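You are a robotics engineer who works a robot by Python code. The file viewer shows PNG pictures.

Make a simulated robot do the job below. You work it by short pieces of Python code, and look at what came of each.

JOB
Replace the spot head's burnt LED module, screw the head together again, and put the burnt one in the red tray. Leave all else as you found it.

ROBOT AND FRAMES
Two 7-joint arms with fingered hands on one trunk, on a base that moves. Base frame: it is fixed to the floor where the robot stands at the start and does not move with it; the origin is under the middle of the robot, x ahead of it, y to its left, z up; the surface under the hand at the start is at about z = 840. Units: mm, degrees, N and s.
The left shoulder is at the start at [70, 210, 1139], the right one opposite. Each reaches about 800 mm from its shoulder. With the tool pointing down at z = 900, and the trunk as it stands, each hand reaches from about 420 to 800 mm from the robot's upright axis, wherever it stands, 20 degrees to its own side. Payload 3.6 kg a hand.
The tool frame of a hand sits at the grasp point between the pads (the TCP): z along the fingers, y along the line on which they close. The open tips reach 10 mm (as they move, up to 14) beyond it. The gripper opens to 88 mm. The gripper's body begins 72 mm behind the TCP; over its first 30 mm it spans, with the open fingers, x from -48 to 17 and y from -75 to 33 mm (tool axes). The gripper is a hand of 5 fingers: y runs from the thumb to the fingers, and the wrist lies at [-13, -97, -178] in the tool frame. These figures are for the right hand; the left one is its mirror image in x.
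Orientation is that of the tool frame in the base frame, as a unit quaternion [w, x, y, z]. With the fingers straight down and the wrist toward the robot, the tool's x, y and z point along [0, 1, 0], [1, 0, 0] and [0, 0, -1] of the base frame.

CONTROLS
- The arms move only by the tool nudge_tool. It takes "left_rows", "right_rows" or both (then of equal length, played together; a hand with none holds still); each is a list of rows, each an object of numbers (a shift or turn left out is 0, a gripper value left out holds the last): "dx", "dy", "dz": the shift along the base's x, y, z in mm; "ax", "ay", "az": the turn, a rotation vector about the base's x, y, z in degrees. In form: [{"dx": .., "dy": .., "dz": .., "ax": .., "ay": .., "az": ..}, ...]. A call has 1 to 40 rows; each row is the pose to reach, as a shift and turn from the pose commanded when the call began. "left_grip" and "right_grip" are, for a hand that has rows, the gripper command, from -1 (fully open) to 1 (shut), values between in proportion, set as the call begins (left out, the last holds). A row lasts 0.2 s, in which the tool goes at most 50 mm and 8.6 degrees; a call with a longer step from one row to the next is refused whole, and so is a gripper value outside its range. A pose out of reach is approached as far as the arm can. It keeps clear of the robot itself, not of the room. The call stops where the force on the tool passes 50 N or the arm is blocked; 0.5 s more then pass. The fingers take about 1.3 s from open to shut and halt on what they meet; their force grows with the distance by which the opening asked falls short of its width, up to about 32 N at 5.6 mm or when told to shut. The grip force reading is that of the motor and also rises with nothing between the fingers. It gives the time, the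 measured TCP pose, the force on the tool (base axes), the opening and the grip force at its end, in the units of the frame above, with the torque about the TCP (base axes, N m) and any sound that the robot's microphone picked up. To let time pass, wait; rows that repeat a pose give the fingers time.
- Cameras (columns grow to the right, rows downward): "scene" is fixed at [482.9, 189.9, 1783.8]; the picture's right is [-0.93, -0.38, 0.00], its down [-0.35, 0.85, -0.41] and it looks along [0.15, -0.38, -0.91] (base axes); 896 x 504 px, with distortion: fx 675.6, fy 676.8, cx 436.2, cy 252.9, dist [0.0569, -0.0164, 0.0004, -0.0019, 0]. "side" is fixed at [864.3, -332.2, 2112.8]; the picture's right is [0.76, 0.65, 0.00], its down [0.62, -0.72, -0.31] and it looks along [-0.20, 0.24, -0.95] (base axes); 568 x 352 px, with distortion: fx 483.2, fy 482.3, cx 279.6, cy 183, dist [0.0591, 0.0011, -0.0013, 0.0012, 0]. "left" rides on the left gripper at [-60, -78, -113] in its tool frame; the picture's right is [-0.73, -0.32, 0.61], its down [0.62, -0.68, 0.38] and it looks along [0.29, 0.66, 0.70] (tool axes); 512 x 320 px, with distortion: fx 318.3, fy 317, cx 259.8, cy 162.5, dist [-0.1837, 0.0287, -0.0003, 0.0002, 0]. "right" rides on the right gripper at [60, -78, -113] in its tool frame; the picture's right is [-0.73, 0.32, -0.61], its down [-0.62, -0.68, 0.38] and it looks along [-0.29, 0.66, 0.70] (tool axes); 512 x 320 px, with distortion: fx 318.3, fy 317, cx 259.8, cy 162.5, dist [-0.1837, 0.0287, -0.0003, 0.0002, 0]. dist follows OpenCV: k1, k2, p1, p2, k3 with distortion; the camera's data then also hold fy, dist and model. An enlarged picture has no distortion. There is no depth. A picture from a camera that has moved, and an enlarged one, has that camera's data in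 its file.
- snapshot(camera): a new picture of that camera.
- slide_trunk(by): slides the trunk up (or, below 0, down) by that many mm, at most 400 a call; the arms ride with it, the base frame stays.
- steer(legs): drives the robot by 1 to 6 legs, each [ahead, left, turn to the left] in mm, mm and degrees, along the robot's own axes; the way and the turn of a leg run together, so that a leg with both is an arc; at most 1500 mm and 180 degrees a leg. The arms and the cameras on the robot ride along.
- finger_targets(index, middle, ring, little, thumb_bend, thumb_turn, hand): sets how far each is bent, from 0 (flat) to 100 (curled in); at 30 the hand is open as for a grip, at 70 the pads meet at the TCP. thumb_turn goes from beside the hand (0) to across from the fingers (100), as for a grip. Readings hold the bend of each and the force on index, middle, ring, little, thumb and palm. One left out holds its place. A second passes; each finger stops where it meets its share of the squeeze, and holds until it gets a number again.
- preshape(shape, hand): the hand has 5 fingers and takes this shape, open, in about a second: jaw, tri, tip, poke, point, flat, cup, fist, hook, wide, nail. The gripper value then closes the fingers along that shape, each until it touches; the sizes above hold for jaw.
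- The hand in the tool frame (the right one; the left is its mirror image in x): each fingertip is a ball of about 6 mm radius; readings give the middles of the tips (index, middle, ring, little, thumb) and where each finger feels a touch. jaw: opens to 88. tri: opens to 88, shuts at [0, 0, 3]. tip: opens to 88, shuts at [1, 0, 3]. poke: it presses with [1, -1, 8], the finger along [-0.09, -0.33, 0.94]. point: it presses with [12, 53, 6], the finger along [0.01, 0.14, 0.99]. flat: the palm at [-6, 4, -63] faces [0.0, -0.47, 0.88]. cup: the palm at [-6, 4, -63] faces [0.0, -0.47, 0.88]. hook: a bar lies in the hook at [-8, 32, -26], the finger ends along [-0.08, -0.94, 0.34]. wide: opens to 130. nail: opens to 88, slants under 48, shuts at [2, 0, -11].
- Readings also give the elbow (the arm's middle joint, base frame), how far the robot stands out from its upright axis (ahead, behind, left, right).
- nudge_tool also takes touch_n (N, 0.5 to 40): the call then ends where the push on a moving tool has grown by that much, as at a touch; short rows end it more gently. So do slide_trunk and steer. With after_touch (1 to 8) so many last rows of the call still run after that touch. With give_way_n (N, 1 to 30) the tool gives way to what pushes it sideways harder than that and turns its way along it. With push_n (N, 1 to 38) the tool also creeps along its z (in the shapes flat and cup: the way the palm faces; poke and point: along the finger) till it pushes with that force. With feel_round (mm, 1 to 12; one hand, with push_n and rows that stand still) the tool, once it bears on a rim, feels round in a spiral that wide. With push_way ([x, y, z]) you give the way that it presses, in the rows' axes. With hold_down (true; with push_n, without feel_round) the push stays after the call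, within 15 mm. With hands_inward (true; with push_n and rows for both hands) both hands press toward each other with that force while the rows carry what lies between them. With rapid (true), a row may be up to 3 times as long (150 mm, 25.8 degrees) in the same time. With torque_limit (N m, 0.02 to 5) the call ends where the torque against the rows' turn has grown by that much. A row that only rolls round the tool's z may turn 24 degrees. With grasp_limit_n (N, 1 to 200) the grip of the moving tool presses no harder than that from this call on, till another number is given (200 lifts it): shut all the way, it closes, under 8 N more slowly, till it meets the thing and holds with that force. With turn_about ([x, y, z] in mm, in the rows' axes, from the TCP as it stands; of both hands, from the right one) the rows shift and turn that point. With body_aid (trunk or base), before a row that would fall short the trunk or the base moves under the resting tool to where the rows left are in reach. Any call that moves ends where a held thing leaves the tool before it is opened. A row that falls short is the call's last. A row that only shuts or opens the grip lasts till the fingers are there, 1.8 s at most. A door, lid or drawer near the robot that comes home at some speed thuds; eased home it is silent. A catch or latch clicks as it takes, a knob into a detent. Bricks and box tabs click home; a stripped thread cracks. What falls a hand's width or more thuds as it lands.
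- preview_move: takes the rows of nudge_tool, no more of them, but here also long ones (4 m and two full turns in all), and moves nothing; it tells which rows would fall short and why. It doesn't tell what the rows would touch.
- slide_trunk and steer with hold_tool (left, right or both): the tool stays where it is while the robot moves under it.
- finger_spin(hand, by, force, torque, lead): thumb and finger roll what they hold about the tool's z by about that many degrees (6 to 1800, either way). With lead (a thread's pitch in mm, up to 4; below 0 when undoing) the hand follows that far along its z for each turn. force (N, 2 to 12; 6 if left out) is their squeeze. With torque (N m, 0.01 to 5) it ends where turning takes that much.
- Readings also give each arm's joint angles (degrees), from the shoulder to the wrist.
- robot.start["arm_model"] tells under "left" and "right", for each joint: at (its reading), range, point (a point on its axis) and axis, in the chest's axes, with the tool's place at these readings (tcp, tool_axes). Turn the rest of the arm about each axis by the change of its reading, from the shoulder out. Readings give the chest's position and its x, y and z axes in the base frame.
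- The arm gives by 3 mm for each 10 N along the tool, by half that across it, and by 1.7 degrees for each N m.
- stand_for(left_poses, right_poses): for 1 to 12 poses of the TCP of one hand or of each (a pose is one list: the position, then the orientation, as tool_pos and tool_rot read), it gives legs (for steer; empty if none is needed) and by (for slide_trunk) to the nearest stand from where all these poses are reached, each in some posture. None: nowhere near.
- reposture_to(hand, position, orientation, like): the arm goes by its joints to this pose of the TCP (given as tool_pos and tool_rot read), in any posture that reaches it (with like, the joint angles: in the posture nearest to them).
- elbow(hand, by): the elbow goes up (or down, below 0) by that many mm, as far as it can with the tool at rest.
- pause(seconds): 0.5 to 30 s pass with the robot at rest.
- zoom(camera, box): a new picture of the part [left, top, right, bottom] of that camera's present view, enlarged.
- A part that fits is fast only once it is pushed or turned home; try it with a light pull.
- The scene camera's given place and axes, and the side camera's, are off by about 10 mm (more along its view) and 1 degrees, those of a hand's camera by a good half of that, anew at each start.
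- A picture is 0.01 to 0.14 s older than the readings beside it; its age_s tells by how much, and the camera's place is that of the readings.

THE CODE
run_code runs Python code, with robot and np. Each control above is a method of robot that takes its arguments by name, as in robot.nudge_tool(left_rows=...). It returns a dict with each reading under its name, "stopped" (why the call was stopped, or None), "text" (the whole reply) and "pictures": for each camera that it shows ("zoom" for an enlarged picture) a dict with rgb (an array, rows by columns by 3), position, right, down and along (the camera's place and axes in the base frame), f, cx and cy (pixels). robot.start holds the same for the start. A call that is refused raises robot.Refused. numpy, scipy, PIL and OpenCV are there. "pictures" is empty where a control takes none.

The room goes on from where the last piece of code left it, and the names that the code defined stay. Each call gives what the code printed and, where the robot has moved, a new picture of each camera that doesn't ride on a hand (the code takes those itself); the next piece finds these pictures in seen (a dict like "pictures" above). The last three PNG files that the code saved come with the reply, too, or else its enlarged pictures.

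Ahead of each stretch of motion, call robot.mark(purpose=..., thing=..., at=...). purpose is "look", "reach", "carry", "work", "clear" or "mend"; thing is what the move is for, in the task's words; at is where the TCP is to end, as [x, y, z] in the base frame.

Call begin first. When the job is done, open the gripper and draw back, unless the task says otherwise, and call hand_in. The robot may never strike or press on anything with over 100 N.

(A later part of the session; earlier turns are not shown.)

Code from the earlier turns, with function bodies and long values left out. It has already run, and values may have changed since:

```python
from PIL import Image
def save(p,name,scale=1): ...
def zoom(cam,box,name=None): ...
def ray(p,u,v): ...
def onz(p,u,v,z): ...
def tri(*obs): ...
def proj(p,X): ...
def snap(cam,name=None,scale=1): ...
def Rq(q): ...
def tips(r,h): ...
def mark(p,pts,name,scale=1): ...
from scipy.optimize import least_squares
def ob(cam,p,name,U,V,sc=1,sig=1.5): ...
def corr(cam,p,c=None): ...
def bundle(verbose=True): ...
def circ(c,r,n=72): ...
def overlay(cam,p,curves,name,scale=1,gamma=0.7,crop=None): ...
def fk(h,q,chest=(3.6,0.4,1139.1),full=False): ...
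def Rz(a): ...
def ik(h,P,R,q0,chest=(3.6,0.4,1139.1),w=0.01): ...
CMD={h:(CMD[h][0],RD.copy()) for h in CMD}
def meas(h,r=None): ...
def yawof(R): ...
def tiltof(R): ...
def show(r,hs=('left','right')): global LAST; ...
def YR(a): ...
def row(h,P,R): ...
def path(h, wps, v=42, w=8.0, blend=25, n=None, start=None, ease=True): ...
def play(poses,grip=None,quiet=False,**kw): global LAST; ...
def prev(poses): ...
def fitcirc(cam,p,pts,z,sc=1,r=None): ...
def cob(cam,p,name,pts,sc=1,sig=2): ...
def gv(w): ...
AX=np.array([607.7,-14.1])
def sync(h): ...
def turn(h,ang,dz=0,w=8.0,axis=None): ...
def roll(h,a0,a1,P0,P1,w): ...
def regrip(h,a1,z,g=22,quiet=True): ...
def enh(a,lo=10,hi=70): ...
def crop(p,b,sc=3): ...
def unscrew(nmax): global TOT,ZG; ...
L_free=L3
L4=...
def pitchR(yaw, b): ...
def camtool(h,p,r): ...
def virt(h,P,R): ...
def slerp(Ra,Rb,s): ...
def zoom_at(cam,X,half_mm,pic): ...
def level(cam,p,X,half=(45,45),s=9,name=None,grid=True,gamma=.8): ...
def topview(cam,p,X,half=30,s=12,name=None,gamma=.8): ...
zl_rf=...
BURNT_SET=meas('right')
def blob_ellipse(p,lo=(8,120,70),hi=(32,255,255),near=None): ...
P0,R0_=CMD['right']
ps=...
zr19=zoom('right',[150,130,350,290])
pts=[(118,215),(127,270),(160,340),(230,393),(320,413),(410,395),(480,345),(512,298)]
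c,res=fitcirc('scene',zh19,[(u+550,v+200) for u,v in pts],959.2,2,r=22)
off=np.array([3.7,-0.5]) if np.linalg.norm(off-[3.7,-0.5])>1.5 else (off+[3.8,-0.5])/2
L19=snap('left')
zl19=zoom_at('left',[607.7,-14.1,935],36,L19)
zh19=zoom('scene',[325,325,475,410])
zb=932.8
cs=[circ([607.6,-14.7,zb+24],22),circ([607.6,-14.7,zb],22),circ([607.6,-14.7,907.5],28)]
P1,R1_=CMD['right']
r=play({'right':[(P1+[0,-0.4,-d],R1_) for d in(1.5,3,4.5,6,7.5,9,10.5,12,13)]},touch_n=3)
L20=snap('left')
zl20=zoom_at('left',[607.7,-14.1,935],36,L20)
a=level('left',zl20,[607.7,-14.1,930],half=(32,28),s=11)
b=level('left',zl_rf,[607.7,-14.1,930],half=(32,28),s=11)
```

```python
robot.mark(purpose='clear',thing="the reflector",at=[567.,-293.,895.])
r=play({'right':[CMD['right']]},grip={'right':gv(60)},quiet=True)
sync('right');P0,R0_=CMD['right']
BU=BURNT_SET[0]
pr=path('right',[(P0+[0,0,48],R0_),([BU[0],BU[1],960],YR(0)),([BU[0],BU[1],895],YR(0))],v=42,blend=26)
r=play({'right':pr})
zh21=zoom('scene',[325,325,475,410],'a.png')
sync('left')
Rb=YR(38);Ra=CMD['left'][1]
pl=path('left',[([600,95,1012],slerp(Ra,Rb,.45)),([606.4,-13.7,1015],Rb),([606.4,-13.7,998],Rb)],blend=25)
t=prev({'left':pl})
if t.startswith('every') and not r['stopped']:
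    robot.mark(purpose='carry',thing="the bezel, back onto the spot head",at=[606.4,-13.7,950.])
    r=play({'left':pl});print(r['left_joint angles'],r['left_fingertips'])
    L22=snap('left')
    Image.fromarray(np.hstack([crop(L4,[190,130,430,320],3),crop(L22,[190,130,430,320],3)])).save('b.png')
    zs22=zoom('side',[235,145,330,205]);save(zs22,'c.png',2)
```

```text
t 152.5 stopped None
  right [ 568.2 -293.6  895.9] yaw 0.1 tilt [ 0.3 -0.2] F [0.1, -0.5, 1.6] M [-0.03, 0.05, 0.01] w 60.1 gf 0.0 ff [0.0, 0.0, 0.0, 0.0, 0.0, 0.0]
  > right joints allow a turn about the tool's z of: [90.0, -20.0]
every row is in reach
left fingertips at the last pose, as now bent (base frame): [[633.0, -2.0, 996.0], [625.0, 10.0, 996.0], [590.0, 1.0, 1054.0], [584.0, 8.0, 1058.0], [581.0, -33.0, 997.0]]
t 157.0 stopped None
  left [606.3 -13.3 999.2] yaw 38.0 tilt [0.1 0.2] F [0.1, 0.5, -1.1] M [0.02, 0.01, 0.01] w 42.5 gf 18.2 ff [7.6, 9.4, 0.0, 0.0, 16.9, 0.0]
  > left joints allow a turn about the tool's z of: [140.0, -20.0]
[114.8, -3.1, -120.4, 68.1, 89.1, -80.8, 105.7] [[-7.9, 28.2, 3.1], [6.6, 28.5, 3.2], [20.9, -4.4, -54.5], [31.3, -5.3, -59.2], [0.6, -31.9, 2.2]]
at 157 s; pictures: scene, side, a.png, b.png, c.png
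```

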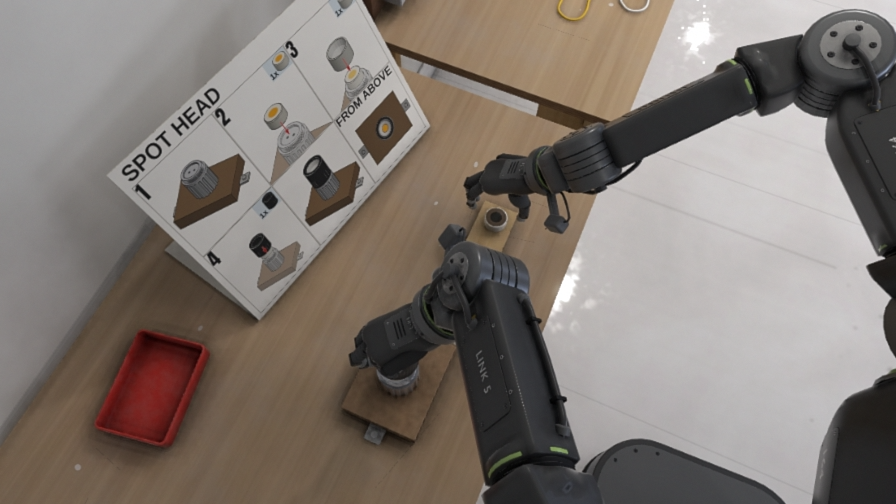

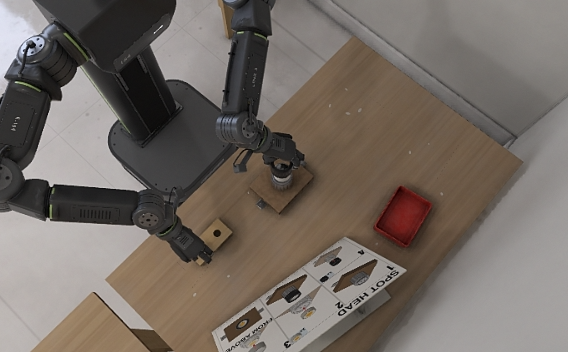

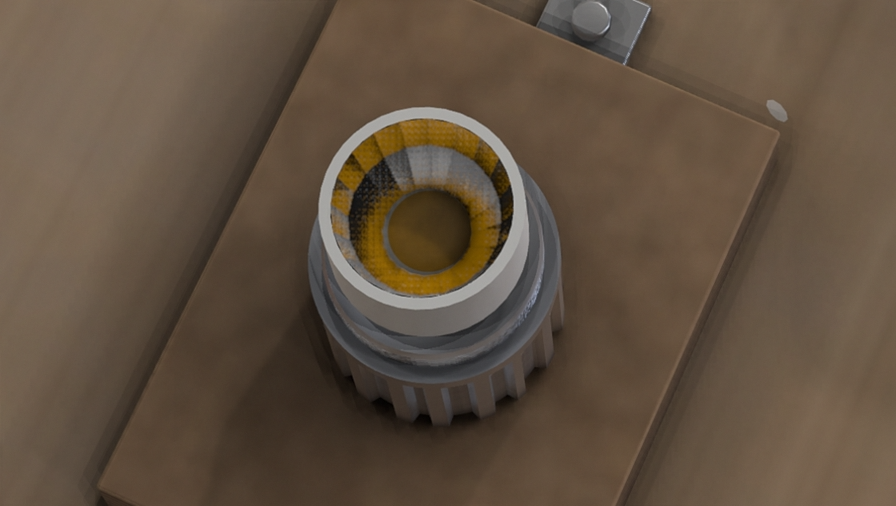

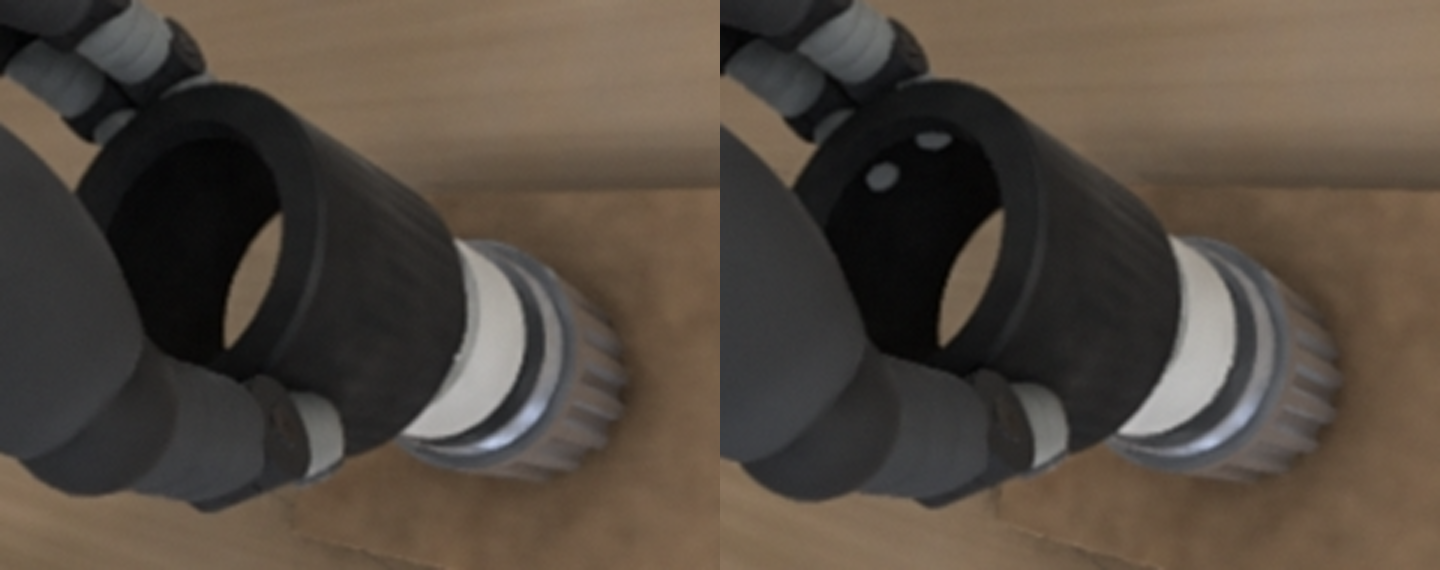

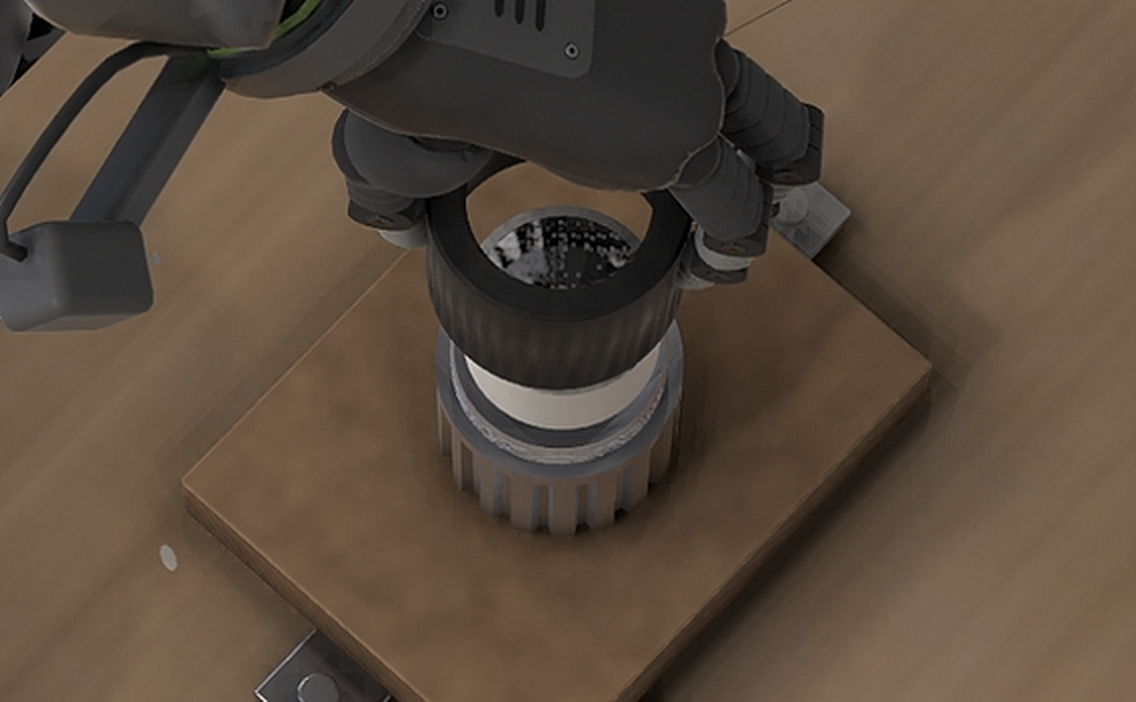

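```python
zb=963.7
A=[607.6,-14.7]
cs=[circ(A+[zb+47],27.8),circ(A+[zb],27.8),circ(A+[907.5],28),circ(A+[zb+47.5],20.6)]
overlay('side',zs22,cs,'a.png',3,crop=(550,150,1150,850))
zh22=zoom('scene',[325,315,475,400]);overlay('scene',zh22,cs,'b.png',2,crop=(450,100,1250,1000))
zl22=zoom('left',[200,140,420,300]);overlay('left',zl22,cs,'c.png',2,gamma=.55)
```

```text
at 157 s; pictures: a.png, b.png, c.png
```

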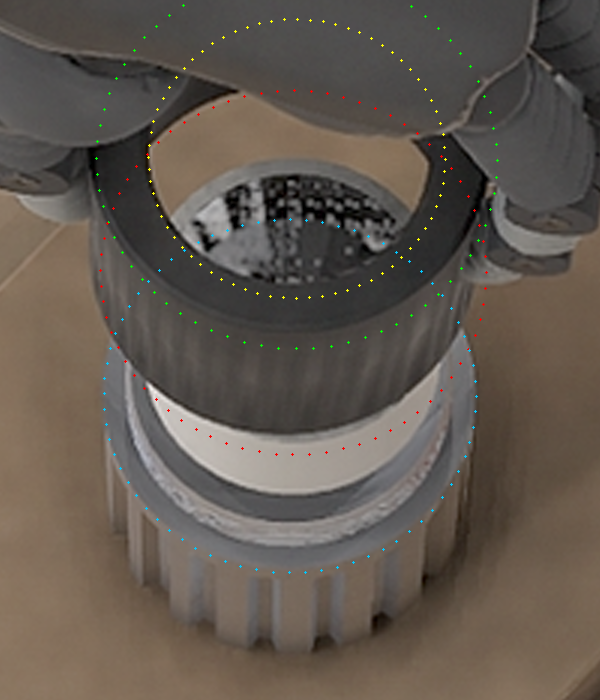

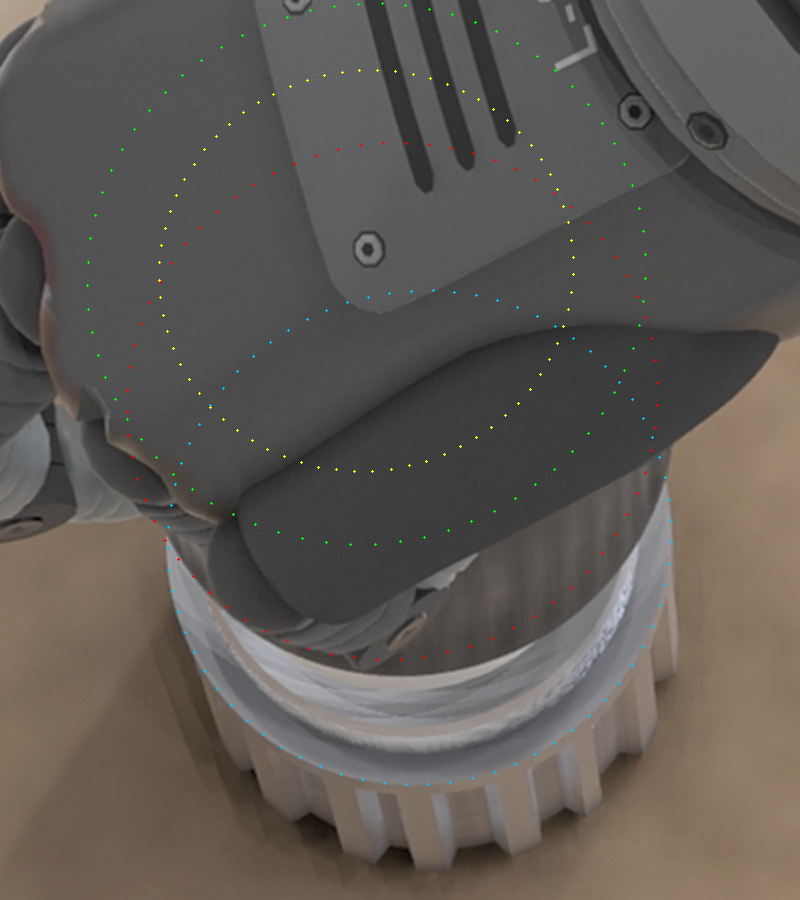

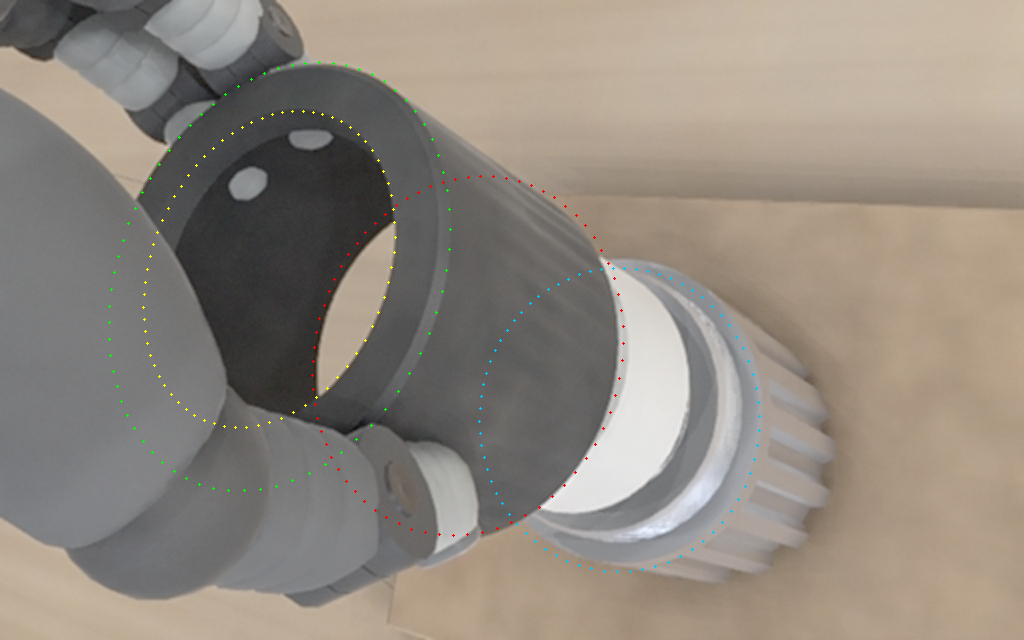

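```python
sb=[(100,310),(130,365),(180,408),(230,427),(285,433),(340,426),(400,398),(450,350),(470,305)]
st_=[(90,170),(110,235),(160,292),(220,322),(290,332),(360,322),(420,290),(470,230)]
si=[(148,150),(160,205),(200,258),(250,280),(290,284),(340,277),(390,245),(420,200),(428,150)]
cb=[(182,565),(230,620),(300,658),(400,676),(470,668),(530,645),(600,592),(645,528),(668,460)]
def E(cam,p,pts,off,sc): 
    q=corr(cam,p);return [ray(q,(u+off[0]+.5)/sc-.5,(v+off[1]+.5)/sc-.5) for u,v in pts]
sets=[(E('side',zs22,sb,(550,150),3),0,27.8),(E('side',zs22,st_,(550,150),3),46.5,27.8),(E('scene',zh22,cb,(450,100),2),0,27.8)]
def f(x):
    c=np.array(x[:3]);n=np.array([x[3],x[4],1]);n/=np.linalg.norm(n);o_=[]
    for rays,h,rad in sets:
        cc=c+h*n
        for o,d in rays:
            X=o+d*((cc-o)@n)/(d@n);o_.append(np.linalg.norm(X-cc)-rad)
    o_.append((x[2]-964)/3)
    return o_
s=least_squares(f,[605,-13,964,0,0]);print(np.round(s.x,3).tolist(),np.degrees(s.x[3:]),np.round(s.fun,2).tolist())
print(fitcirc('side',zs22,[(u+550,v+150) for u,v in si],1011,3))
```

```text
[605.046, -13.388, 964.741, 0.009, -0.011] [ 0.5 -0.6] [0.36, 0.43, 0.34, -0.08, -0.36, -0.31, -0.25, 0.11, -0.07, -0.0, 0.29, 0.21, -0.13, -0.36, -0.02, 0.2, 0.29, 0.32, 0.43, 0.07, -0.13, -0.07, -0.06, -0.1, -0.15, -0.19, 0.25]
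(array([606.2, -14.8,  19.5]), array([ 0. , -0.1,  0.2, -0.1, -0.2,  0.1,  0. ,  0.1, -0.1]))
at 157 s; pictures: none, as the robot has not moved
```

```python
P1,R1_=CMD['left'];o=np.array([2.4,-1.2,0])
ds=[1.5,5,10,15,20,25,30,35,40,44,47,49,51,52.5,54,55.5,57,58.5]
ps=[(P1+o*min(1,(i+1)/2)+[0,0,-d],YR(38+9*min(1,d/44))) for i,d in enumerate(ds)]
r=play({'left':ps},touch_n=4);print(r['left_fingertips'])
L23=snap('left')
Image.fromarray(np.hstack([crop(L_free,[190,130,430,320],3),crop(L23,[190,130,430,320],3)])).save('a.png')
zb=912
cs=[circ(A+[zb+47],27.8),circ(A+[zb],27.8),circ(A+[907.5],28),circ(A+[zb+47.5],19.5)]
zs23=zoom('side',[235,145,330,205]);overlay('side',zs23,cs,'b.png',3,crop=(550,150,1150,850))
```

```text
t 160.9 stopped stopped in row 17 (left hand): the force on the tool changed by as much as was asked; the commanded pose now lies on the row's line, as far along as the tool got
  left [609.  -13.3 947.2] yaw 46.9 tilt [0.  0.1] F [-0.1, 1.2, 0.5] M [0.0, -0.02, -0.02] w 42.8 gf 18.3 ff [7.9, 10.0, 0.1, 0.1, 17.1, 0.0]
  > left joints allow a turn about the tool's z of: [150.0, -10.0]
  > stopped in row 17 (left hand): the force on the tool changed by as much as was asked; the commanded pose now lies on the row's line, as far along as the tool got
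[[-7.0, 27.8, 3.1], [6.7, 27.9, 3.3], [20.9, -4.4, -54.5], [31.3, -5.3, -59.2], [0.6, -31.9, 2.2]]
at 161 s; pictures: scene, side, a.png, b.png
```

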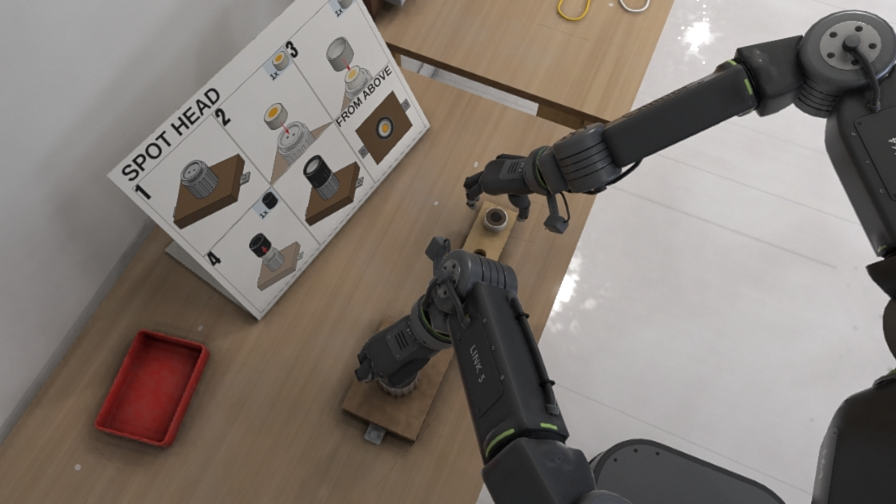

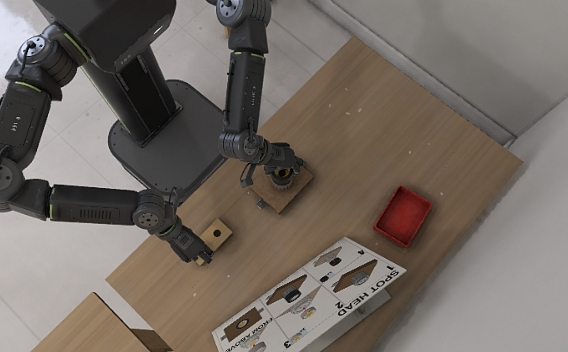

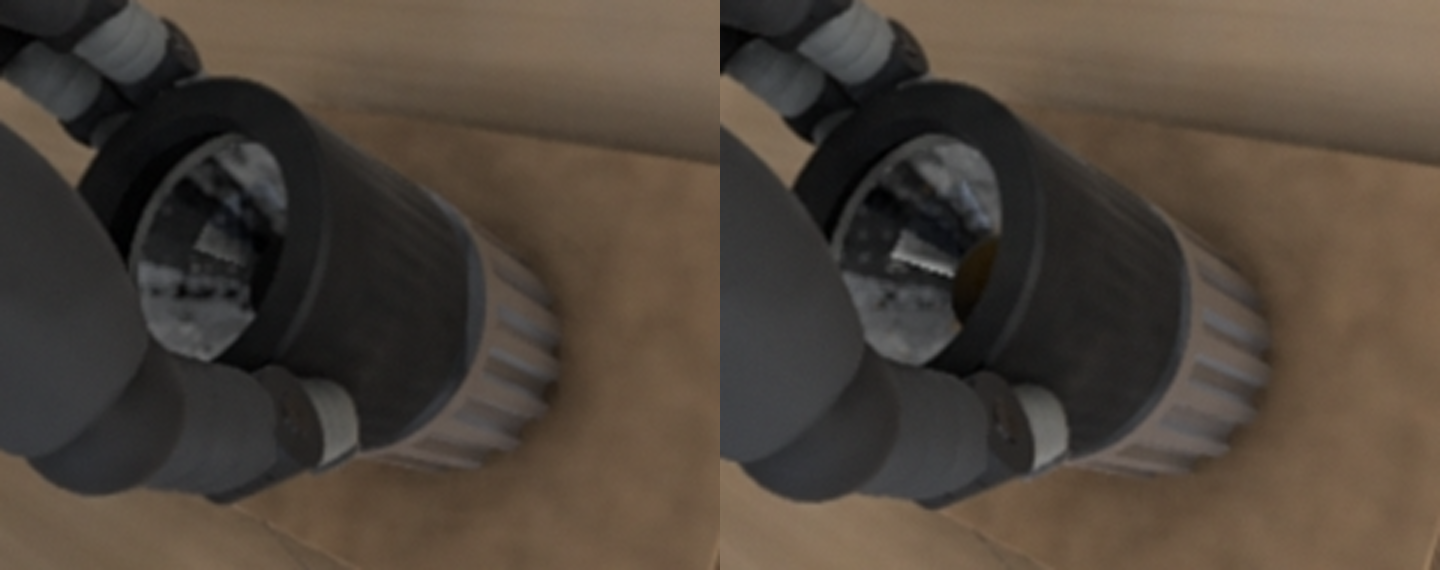

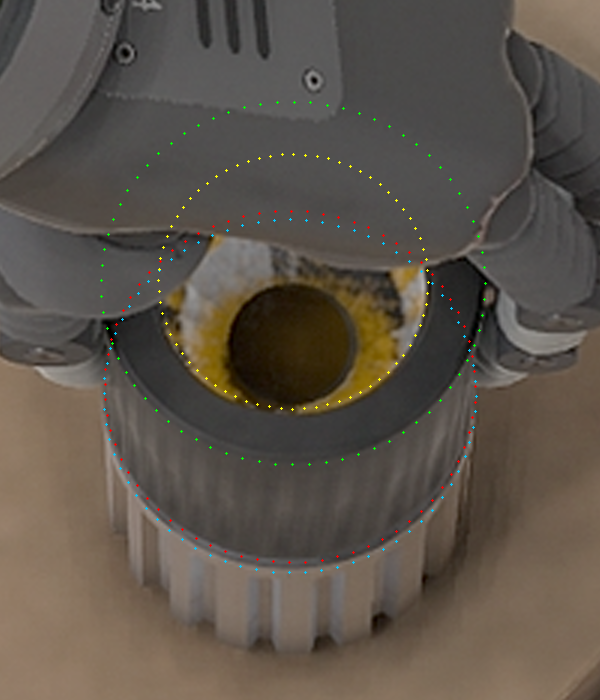

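```python
P1,R1_=CMD['left'];print(P1)
ps=turn('left',-144,-0.6,w=8.0,axis=[607.9,-13.8])
n=len(ps)
ps=[(p+[0.7*(i+1)/n,0,-2.2*min(1,(i+1)/2)],R) for i,(p,R) in enumerate(ps)]
robot.mark(purpose='work',thing="screw the bezel onto the spot head",at=[607.7,-14.1,943.])
r=play({'left':ps},torque_limit=0.3);print(r['left_fingertips']);ON=144
L24=snap('left','a.png',2)
zs24=zoom('side',[235,145,330,205]);overlay('side',zs24,cs,'b.png',3,crop=(550,150,1150,850))
zh24=zoom('scene',[325,325,475,410]);overlay('scene',zh24,cs,'c.png',2,crop=(450,100,1250,900))
```

```text
[609.  -13.3 947.2]
t 165.4 stopped None
  left [605.9 -15.6 946.6] yaw -96.9 tilt [0. 0.] F [-5.2, 1.8, 4.4] M [0.0, 0.01, 0.06] w 43.7 gf 17.9 ff [8.6, 8.1, 0.0, 0.1, 17.2, 0.0]
  > left joints allow a turn about the tool's z of: [10.0, -160.0]
[[-6.8, 27.3, 1.9], [6.7, 27.9, 3.3], [20.9, -4.4, -54.5], [31.3, -5.3, -59.2], [-1.3, -31.6, 2.2]]
at 165 s; pictures: scene, side, a.png, b.png, c.png
```

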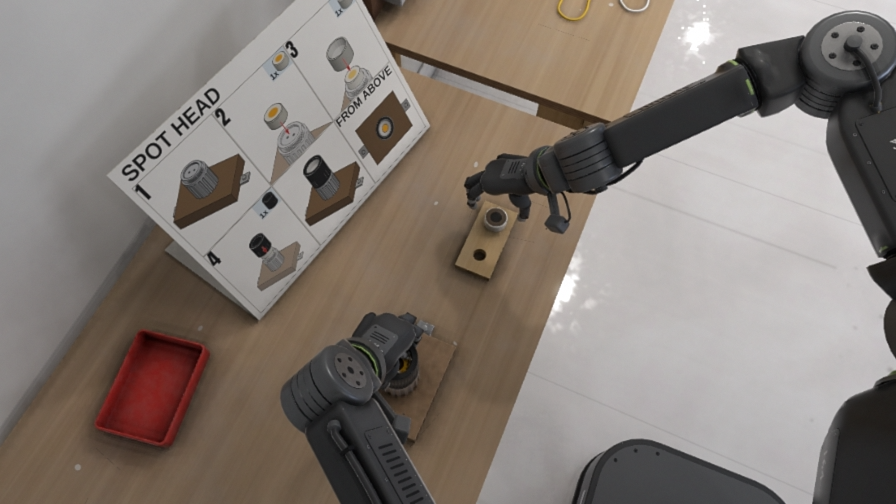

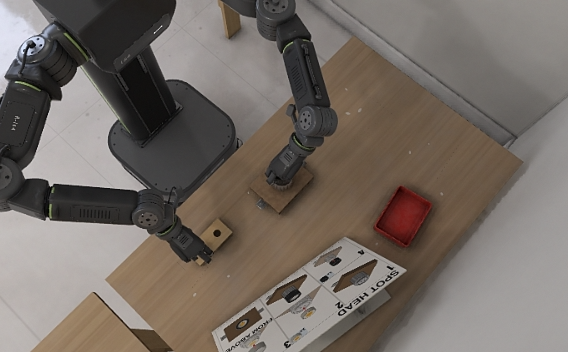

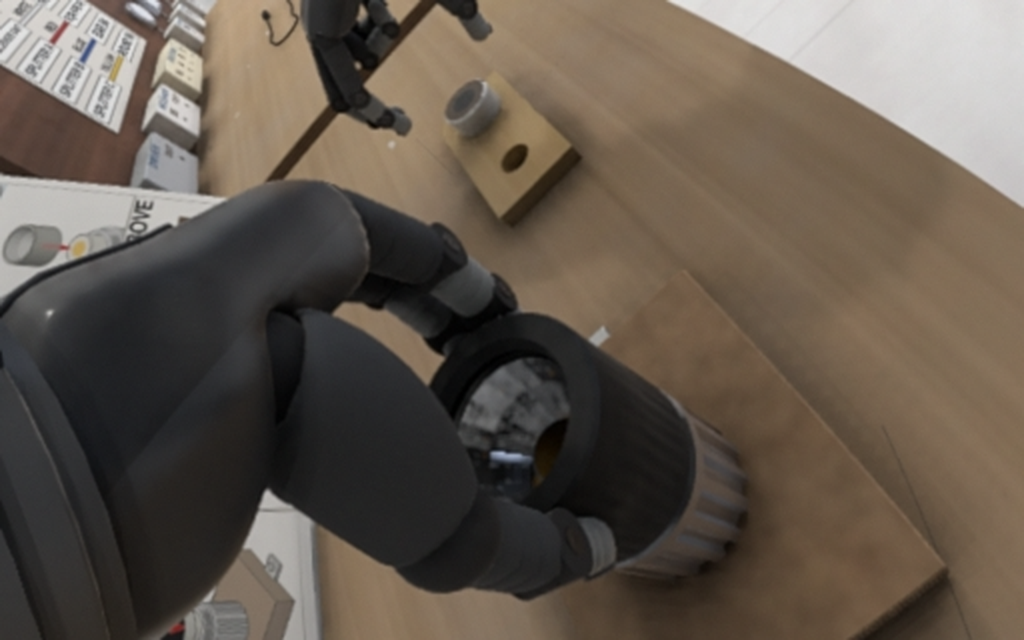

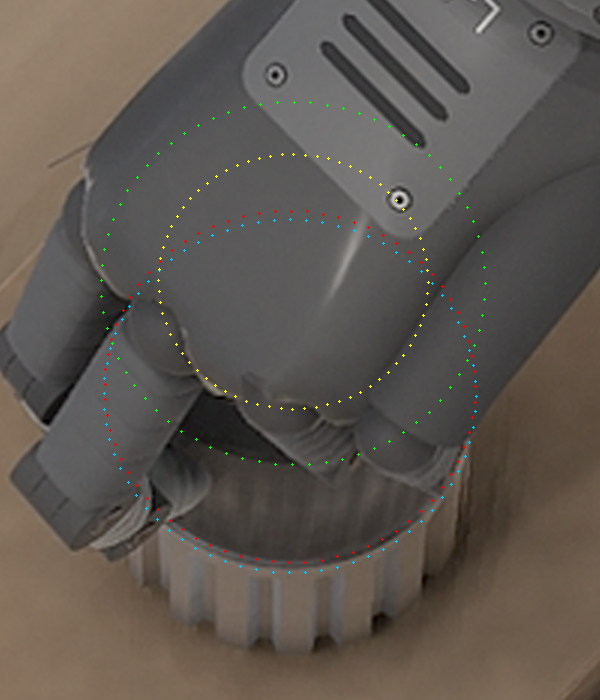

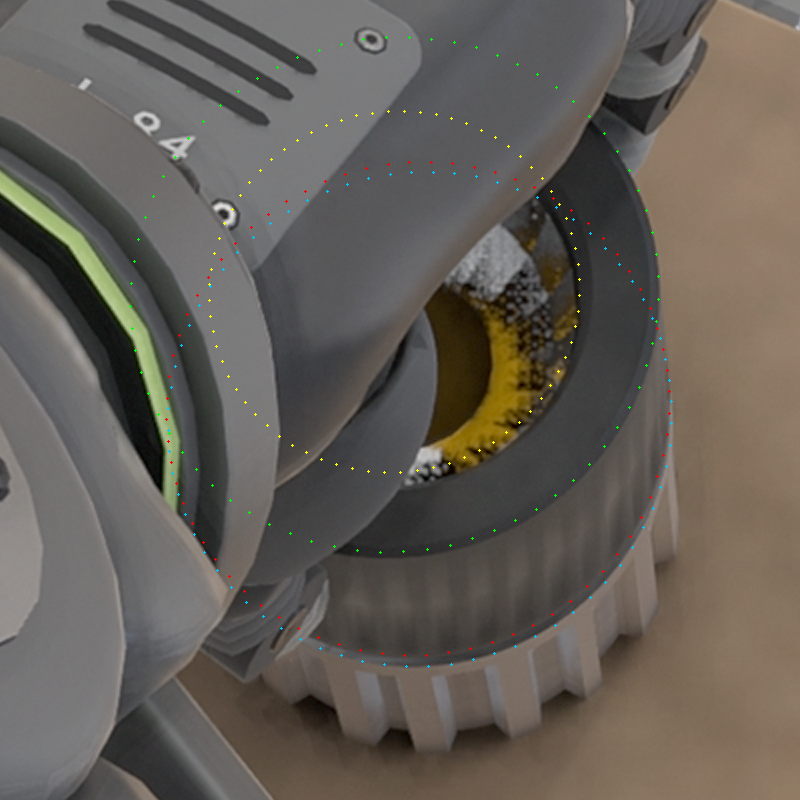

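```python
EO=np.array([0.,0.]);ZS=946.3
def regrip2(a1,z,g,xy):
    P0,R0_=CMD['left'];a0=yawof(R0_)
    r=play({'left':[CMD['left']]+roll('left',a0,a1,P0,[xy[0],xy[1],z],16)},grip={'left':gv(70)},quiet=True)
    if r['stopped']: show(r,('left',));return r
    return play({'left':[CMD['left']]},grip={'left':1},grasp_limit_n=g)
def screw(nmax,g=18,lim=0.35,w=13):
    global ZS,ON,EO
    for k in range(nmax):
        ZS-=0.6
        r=regrip2(47,ZS,g,AX+[-0.3,0.2])
        if r['stopped']: break
        P0=CMD['left'][0]
        r=play({'left':roll('left',47,-97,P0,P0+[EO[0],EO[1],-2.0],w)},torque_limit=lim)
        ON+=47-yawof(meas('left')[1]);print('on',round(ON))
        if r['stopped']: break
        EO=np.clip(EO+0.2*np.array(r['left_ft_force'][:2]),-2,2)
    return r
r=screw(3);print(EO)
zh24=zoom('scene',[325,325,475,410]);overlay('scene',zh24,cs,'c.png',2,crop=(450,100,1250,900))
L24=snap('left','a.png',2)
```

```text
t 171.8 stopped None
  left [607.7 -14.  945.3] yaw 47.1 tilt [0. 0.] F [-1.3, 0.0, -0.3] M [-0.02, 0.0, 0.0] w 45.8 gf 18.2 ff [9.0, 7.9, 0.0, 0.1, 17.7, 0.1]
  > left joints allow a turn about the tool's z of: [150.0, -10.0]
t 175.0 stopped None
  left [607.8 -13.7 944.4] yaw -96.7 tilt [-0.1  0.2] F [0.2, 2.9, 2.5] M [0.08, -0.04, 0.04] w 45.2 gf 18.1 ff [8.7, 7.7, 0.0, 0.0, 18.4, 0.0]
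  > left joints allow a turn about the tool's z of: [10.0, -160.0]
on 288
t 180.8 stopped None
  left [607.9 -15.3 944.8] yaw 47.1 tilt [0. 0.] F [0.5, -0.1, 0.0] M [-0.01, 0.02, 0.05] w 46.1 gf 17.8 ff [9.0, 8.6, 0.0, 0.0, 17.6, 0.0]
  > left joints allow a turn about the tool's z of: [150.0, -10.0]
t 184.0 stopped None
  left [606.9 -13.8 943.2] yaw -96.8 tilt [0. 0.] F [-1.0, 1.3, 1.9] M [0.0, 0.02, 0.08] w 44.8 gf 17.6 ff [8.5, 9.4, 0.0, 0.0, 18.5, 0.0]
  > left joints allow a turn about the tool's z of: [10.0, -160.0]
on 431
t 189.8 stopped None
  left [608.2 -15.4 944.2] yaw 46.9 tilt [0. 0.] F [-0.2, 0.5, 0.1] M [-0.02, 0.04, 0.0] w 45.6 gf 18.5 ff [8.5, 8.8, 0.0, 0.0, 17.5, 0.1]
  > left joints allow a turn about the tool's z of: [150.0, -10.0]
t 193.0 stopped None
  left [607.7 -13.9 943.1] yaw -96.8 tilt [0. 0.] F [-1.7, 0.1, 2.2] M [0.04, 0.06, 0.04] w 45.2 gf 17.9 ff [9.0, 8.8, 0.1, 0.0, 18.2, 0.0]
  > left joints allow a turn about the tool's z of: [10.0, -160.0]
on 575
[-0.5  0.9]
at 193 s; pictures: scene, side, c.png, a.png
```

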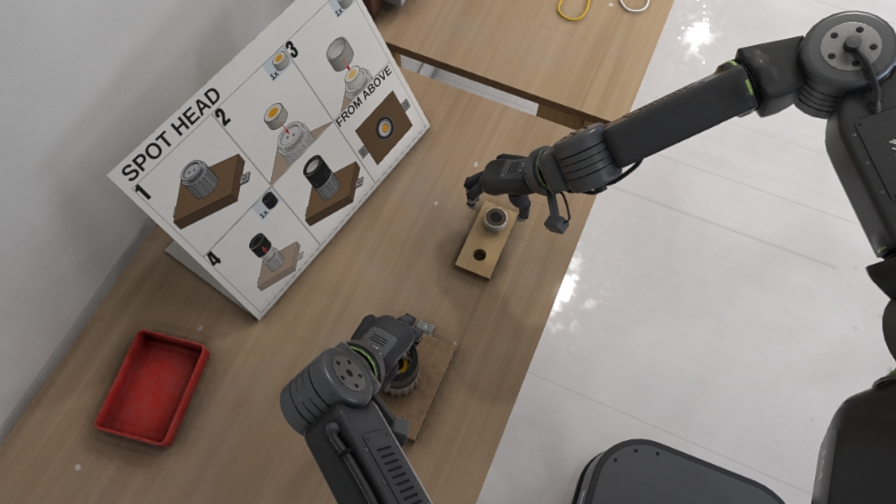

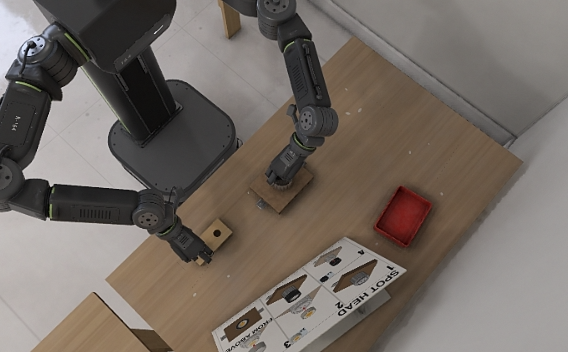

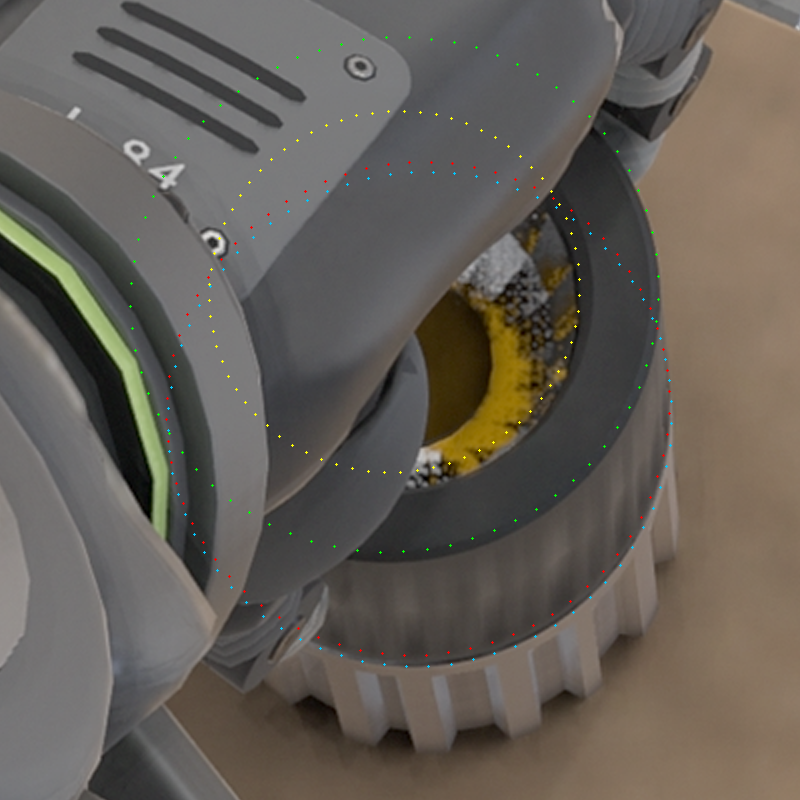

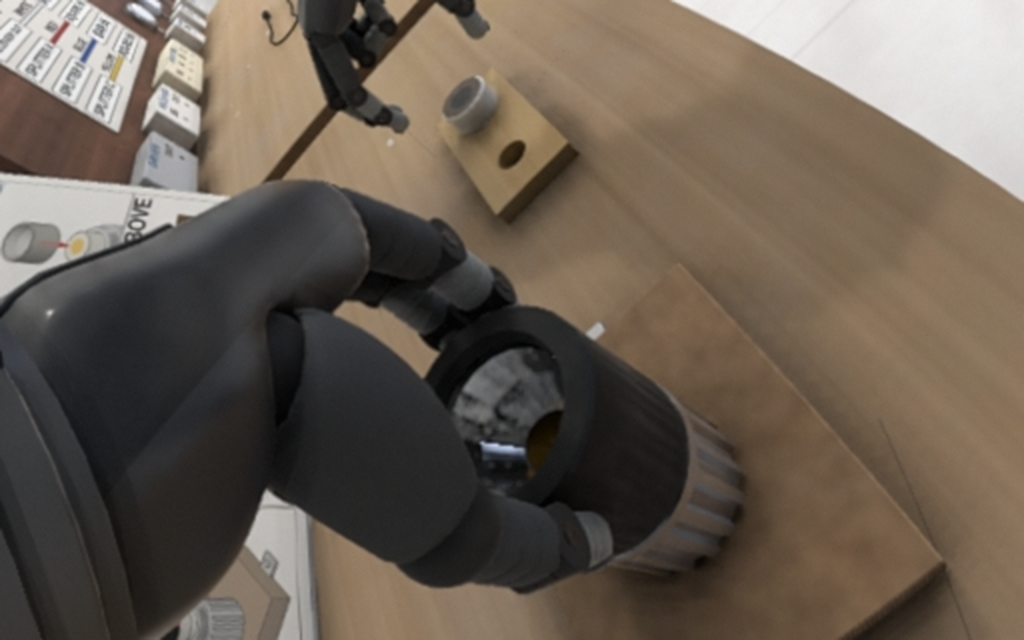

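```python
r=screw(2)
if not r['stopped']: r=screw(1,w=10)
zh24=zoom('scene',[325,325,475,410]);overlay('scene',zh24,cs,'c.png',2,crop=(450,100,1250,900))
L24=snap('left','a.png',2)
```

```text
t 198.8 stopped None
  left [608.4 -15.5 943.6] yaw 47.2 tilt [-0.1  0.1] F [-1.2, 0.3, 0.3] M [0.01, -0.03, -0.01] w 45.3 gf 18.6 ff [8.8, 8.4, 0.0, 0.0, 17.3, 0.0]
  > left joints allow a turn about the tool's z of: [150.0, -10.0]
t 202.0 stopped None
  left [608.1 -14.8 942.4] yaw -96.8 tilt [-0.2  0.2] F [2.0, 0.6, 2.9] M [0.05, 0.0, 0.04] w 44.8 gf 17.5 ff [8.6, 9.2, 0.1, 0.0, 17.9, 0.0]
  > left joints allow a turn about the tool's z of: [10.0, -160.0]
on 719
t 207.4 stopped None
  left [608.4 -15.3 943. ] yaw 47.2 tilt [-0.1 -0.1] F [-0.8, -0.7, 0.1] M [-0.02, 0.01, 0.0] w 47.9 gf 18.4 ff [8.4, 8.2, 0.0, 0.0, 16.7, 0.1]
  > left joints allow a turn about the tool's z of: [150.0, -10.0]
t 210.7 stopped None
  left [607.7 -12.4 942.2] yaw -97.0 tilt [-0.2  0. ] F [-1.1, 2.1, 2.8] M [0.0, 0.0, 0.01] w 44.6 gf 17.7 ff [8.8, 8.7, 0.1, 0.0, 18.2, 0.0]
  > left joints allow a turn about the tool's z of: [10.0, -160.0]
on 863
t 217.0 stopped None
  left [607.1 -14.9 943.1] yaw 47.1 tilt [0. 0.] F [0.0, 1.9, -0.1] M [0.01, 0.03, 0.01] w 45.6 gf 18.5 ff [9.4, 9.0, 0.0, 0.1, 17.5, 0.0]
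  > left joints allow a turn about the tool's z of: [150.0, -10.0]
t 220.8 stopped None
  left [607.2 -14.1 941.7] yaw -96.8 tilt [-0.2  0.2] F [0.3, 0.1, 2.4] M [0.0, 0.0, 0.03] w 44.8 gf 17.7 ff [9.5, 9.8, 0.1, 0.0, 18.0, 0.1]
  > left joints allow a turn about the tool's z of: [10.0, -160.0]
on 1007
at 221 s; pictures: scene, side, c.png, a.png
```

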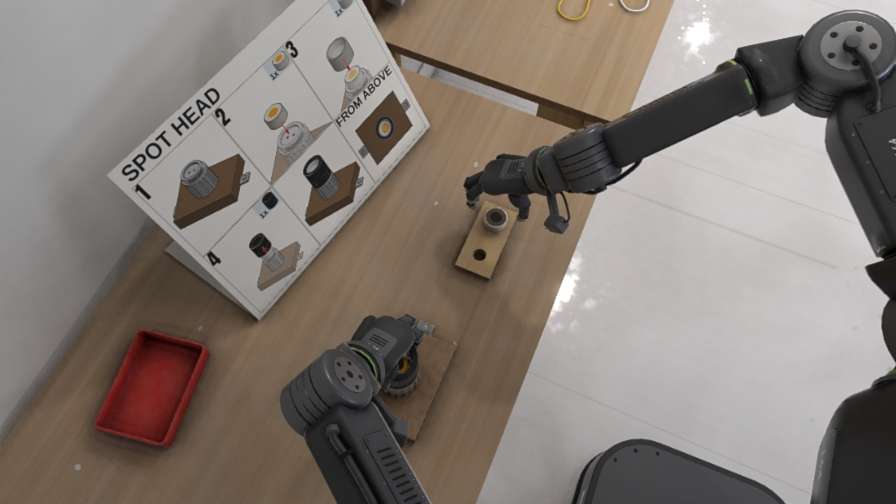

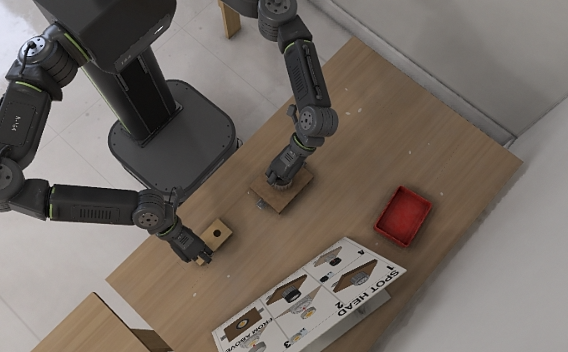

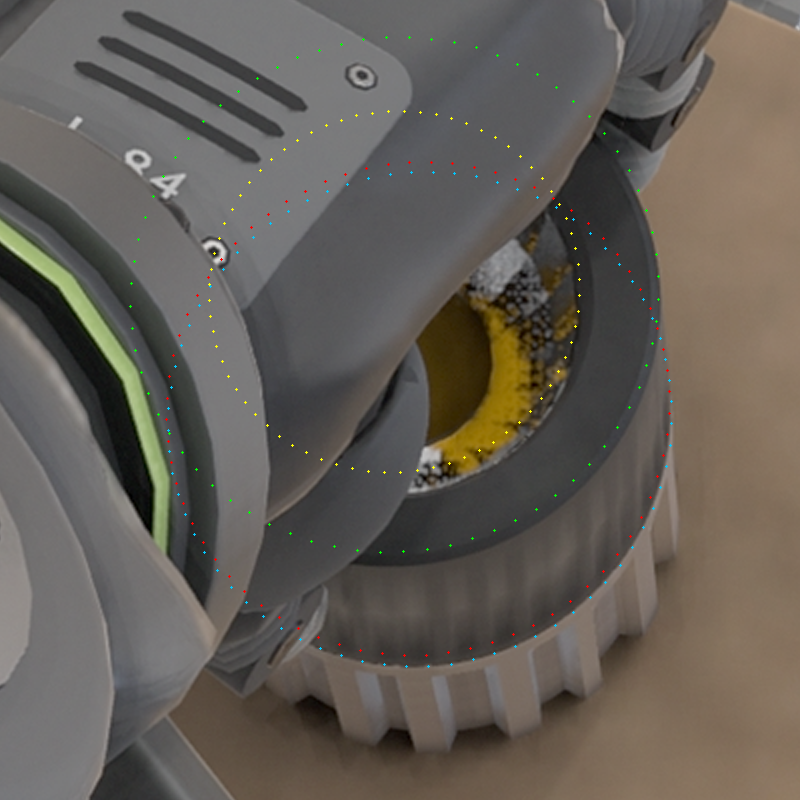

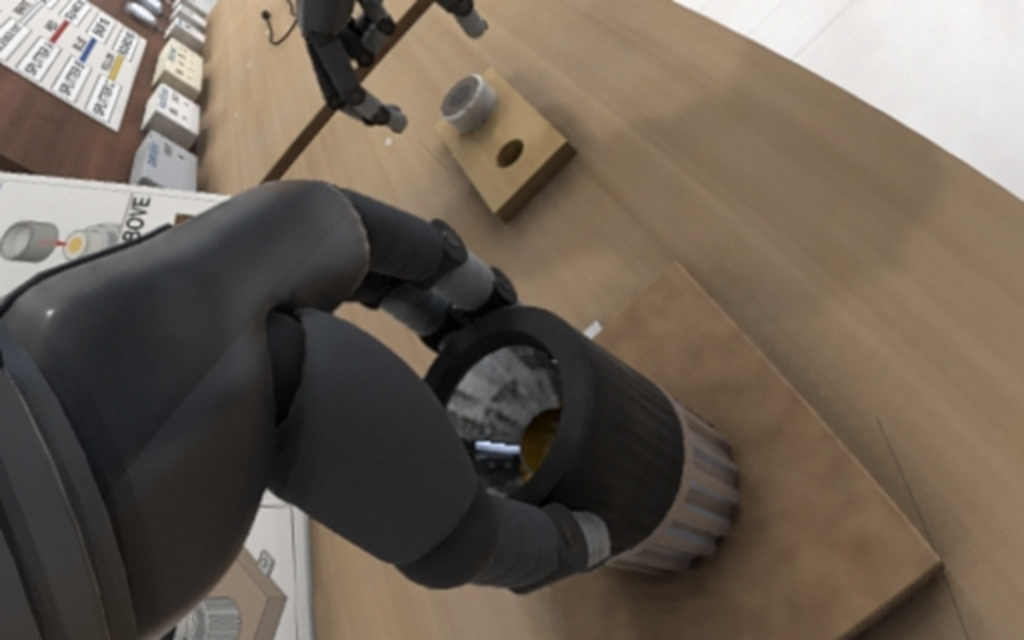

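```python
ZS-=0.3
r=regrip2(50,ZS,25,AX+[-0.3,0.2])
P0=CMD['left'][0]
r=play({'left':roll('left',50,-102,P0,P0+[EO[0],EO[1],-1.5],5.5)},torque_limit=0.6)
ON+=50-yawof(meas('left')[1]);print('on',round(ON),r['left_fingertips'])
zh24=zoom('scene',[325,325,475,410]);overlay('scene',zh24,cs,'c.png',2,crop=(450,100,1250,900))
L24=snap('left','a.png',2)
```

```text
t 226.6 stopped None
  left [608.6 -14.4 940.5] yaw 49.9 tilt [0.  0.1] F [0.2, 0.7, -0.2] M [-0.02, 0.01, 0.03] w 42.4 gf 24.9 ff [12.1, 12.9, 0.0, 0.0, 24.0, 0.1]
  > left joints allow a turn about the tool's z of: [150.0, -10.0]
t 231.1 stopped stopped in row 19 (left hand): the torque grew by the amount asked; the commanded pose is now the measured one
  left [610.9 -11.3 941.2] yaw -43.1 tilt [-0.2  0.1] F [1.5, 3.2, -0.1] M [0.03, 0.01, 0.7] w 40.7 gf 25.4 ff [14.8, 13.3, 0.1, 0.1, 27.0, 0.0]
  > left joints allow a turn about the tool's z of: [60.0, -100.0]
  > stopped in row 19 (left hand): the torque grew by the amount asked; the commanded pose is now the measured one
on 1100 [[-6.6, 30.7, 2.6], [9.3, 27.9, 2.5], [21.2, -3.2, -54.5], [31.2, -3.3, -58.5], [-4.9, -30.7, 2.7]]
at 231 s; pictures: scene, side, c.png, a.png
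```

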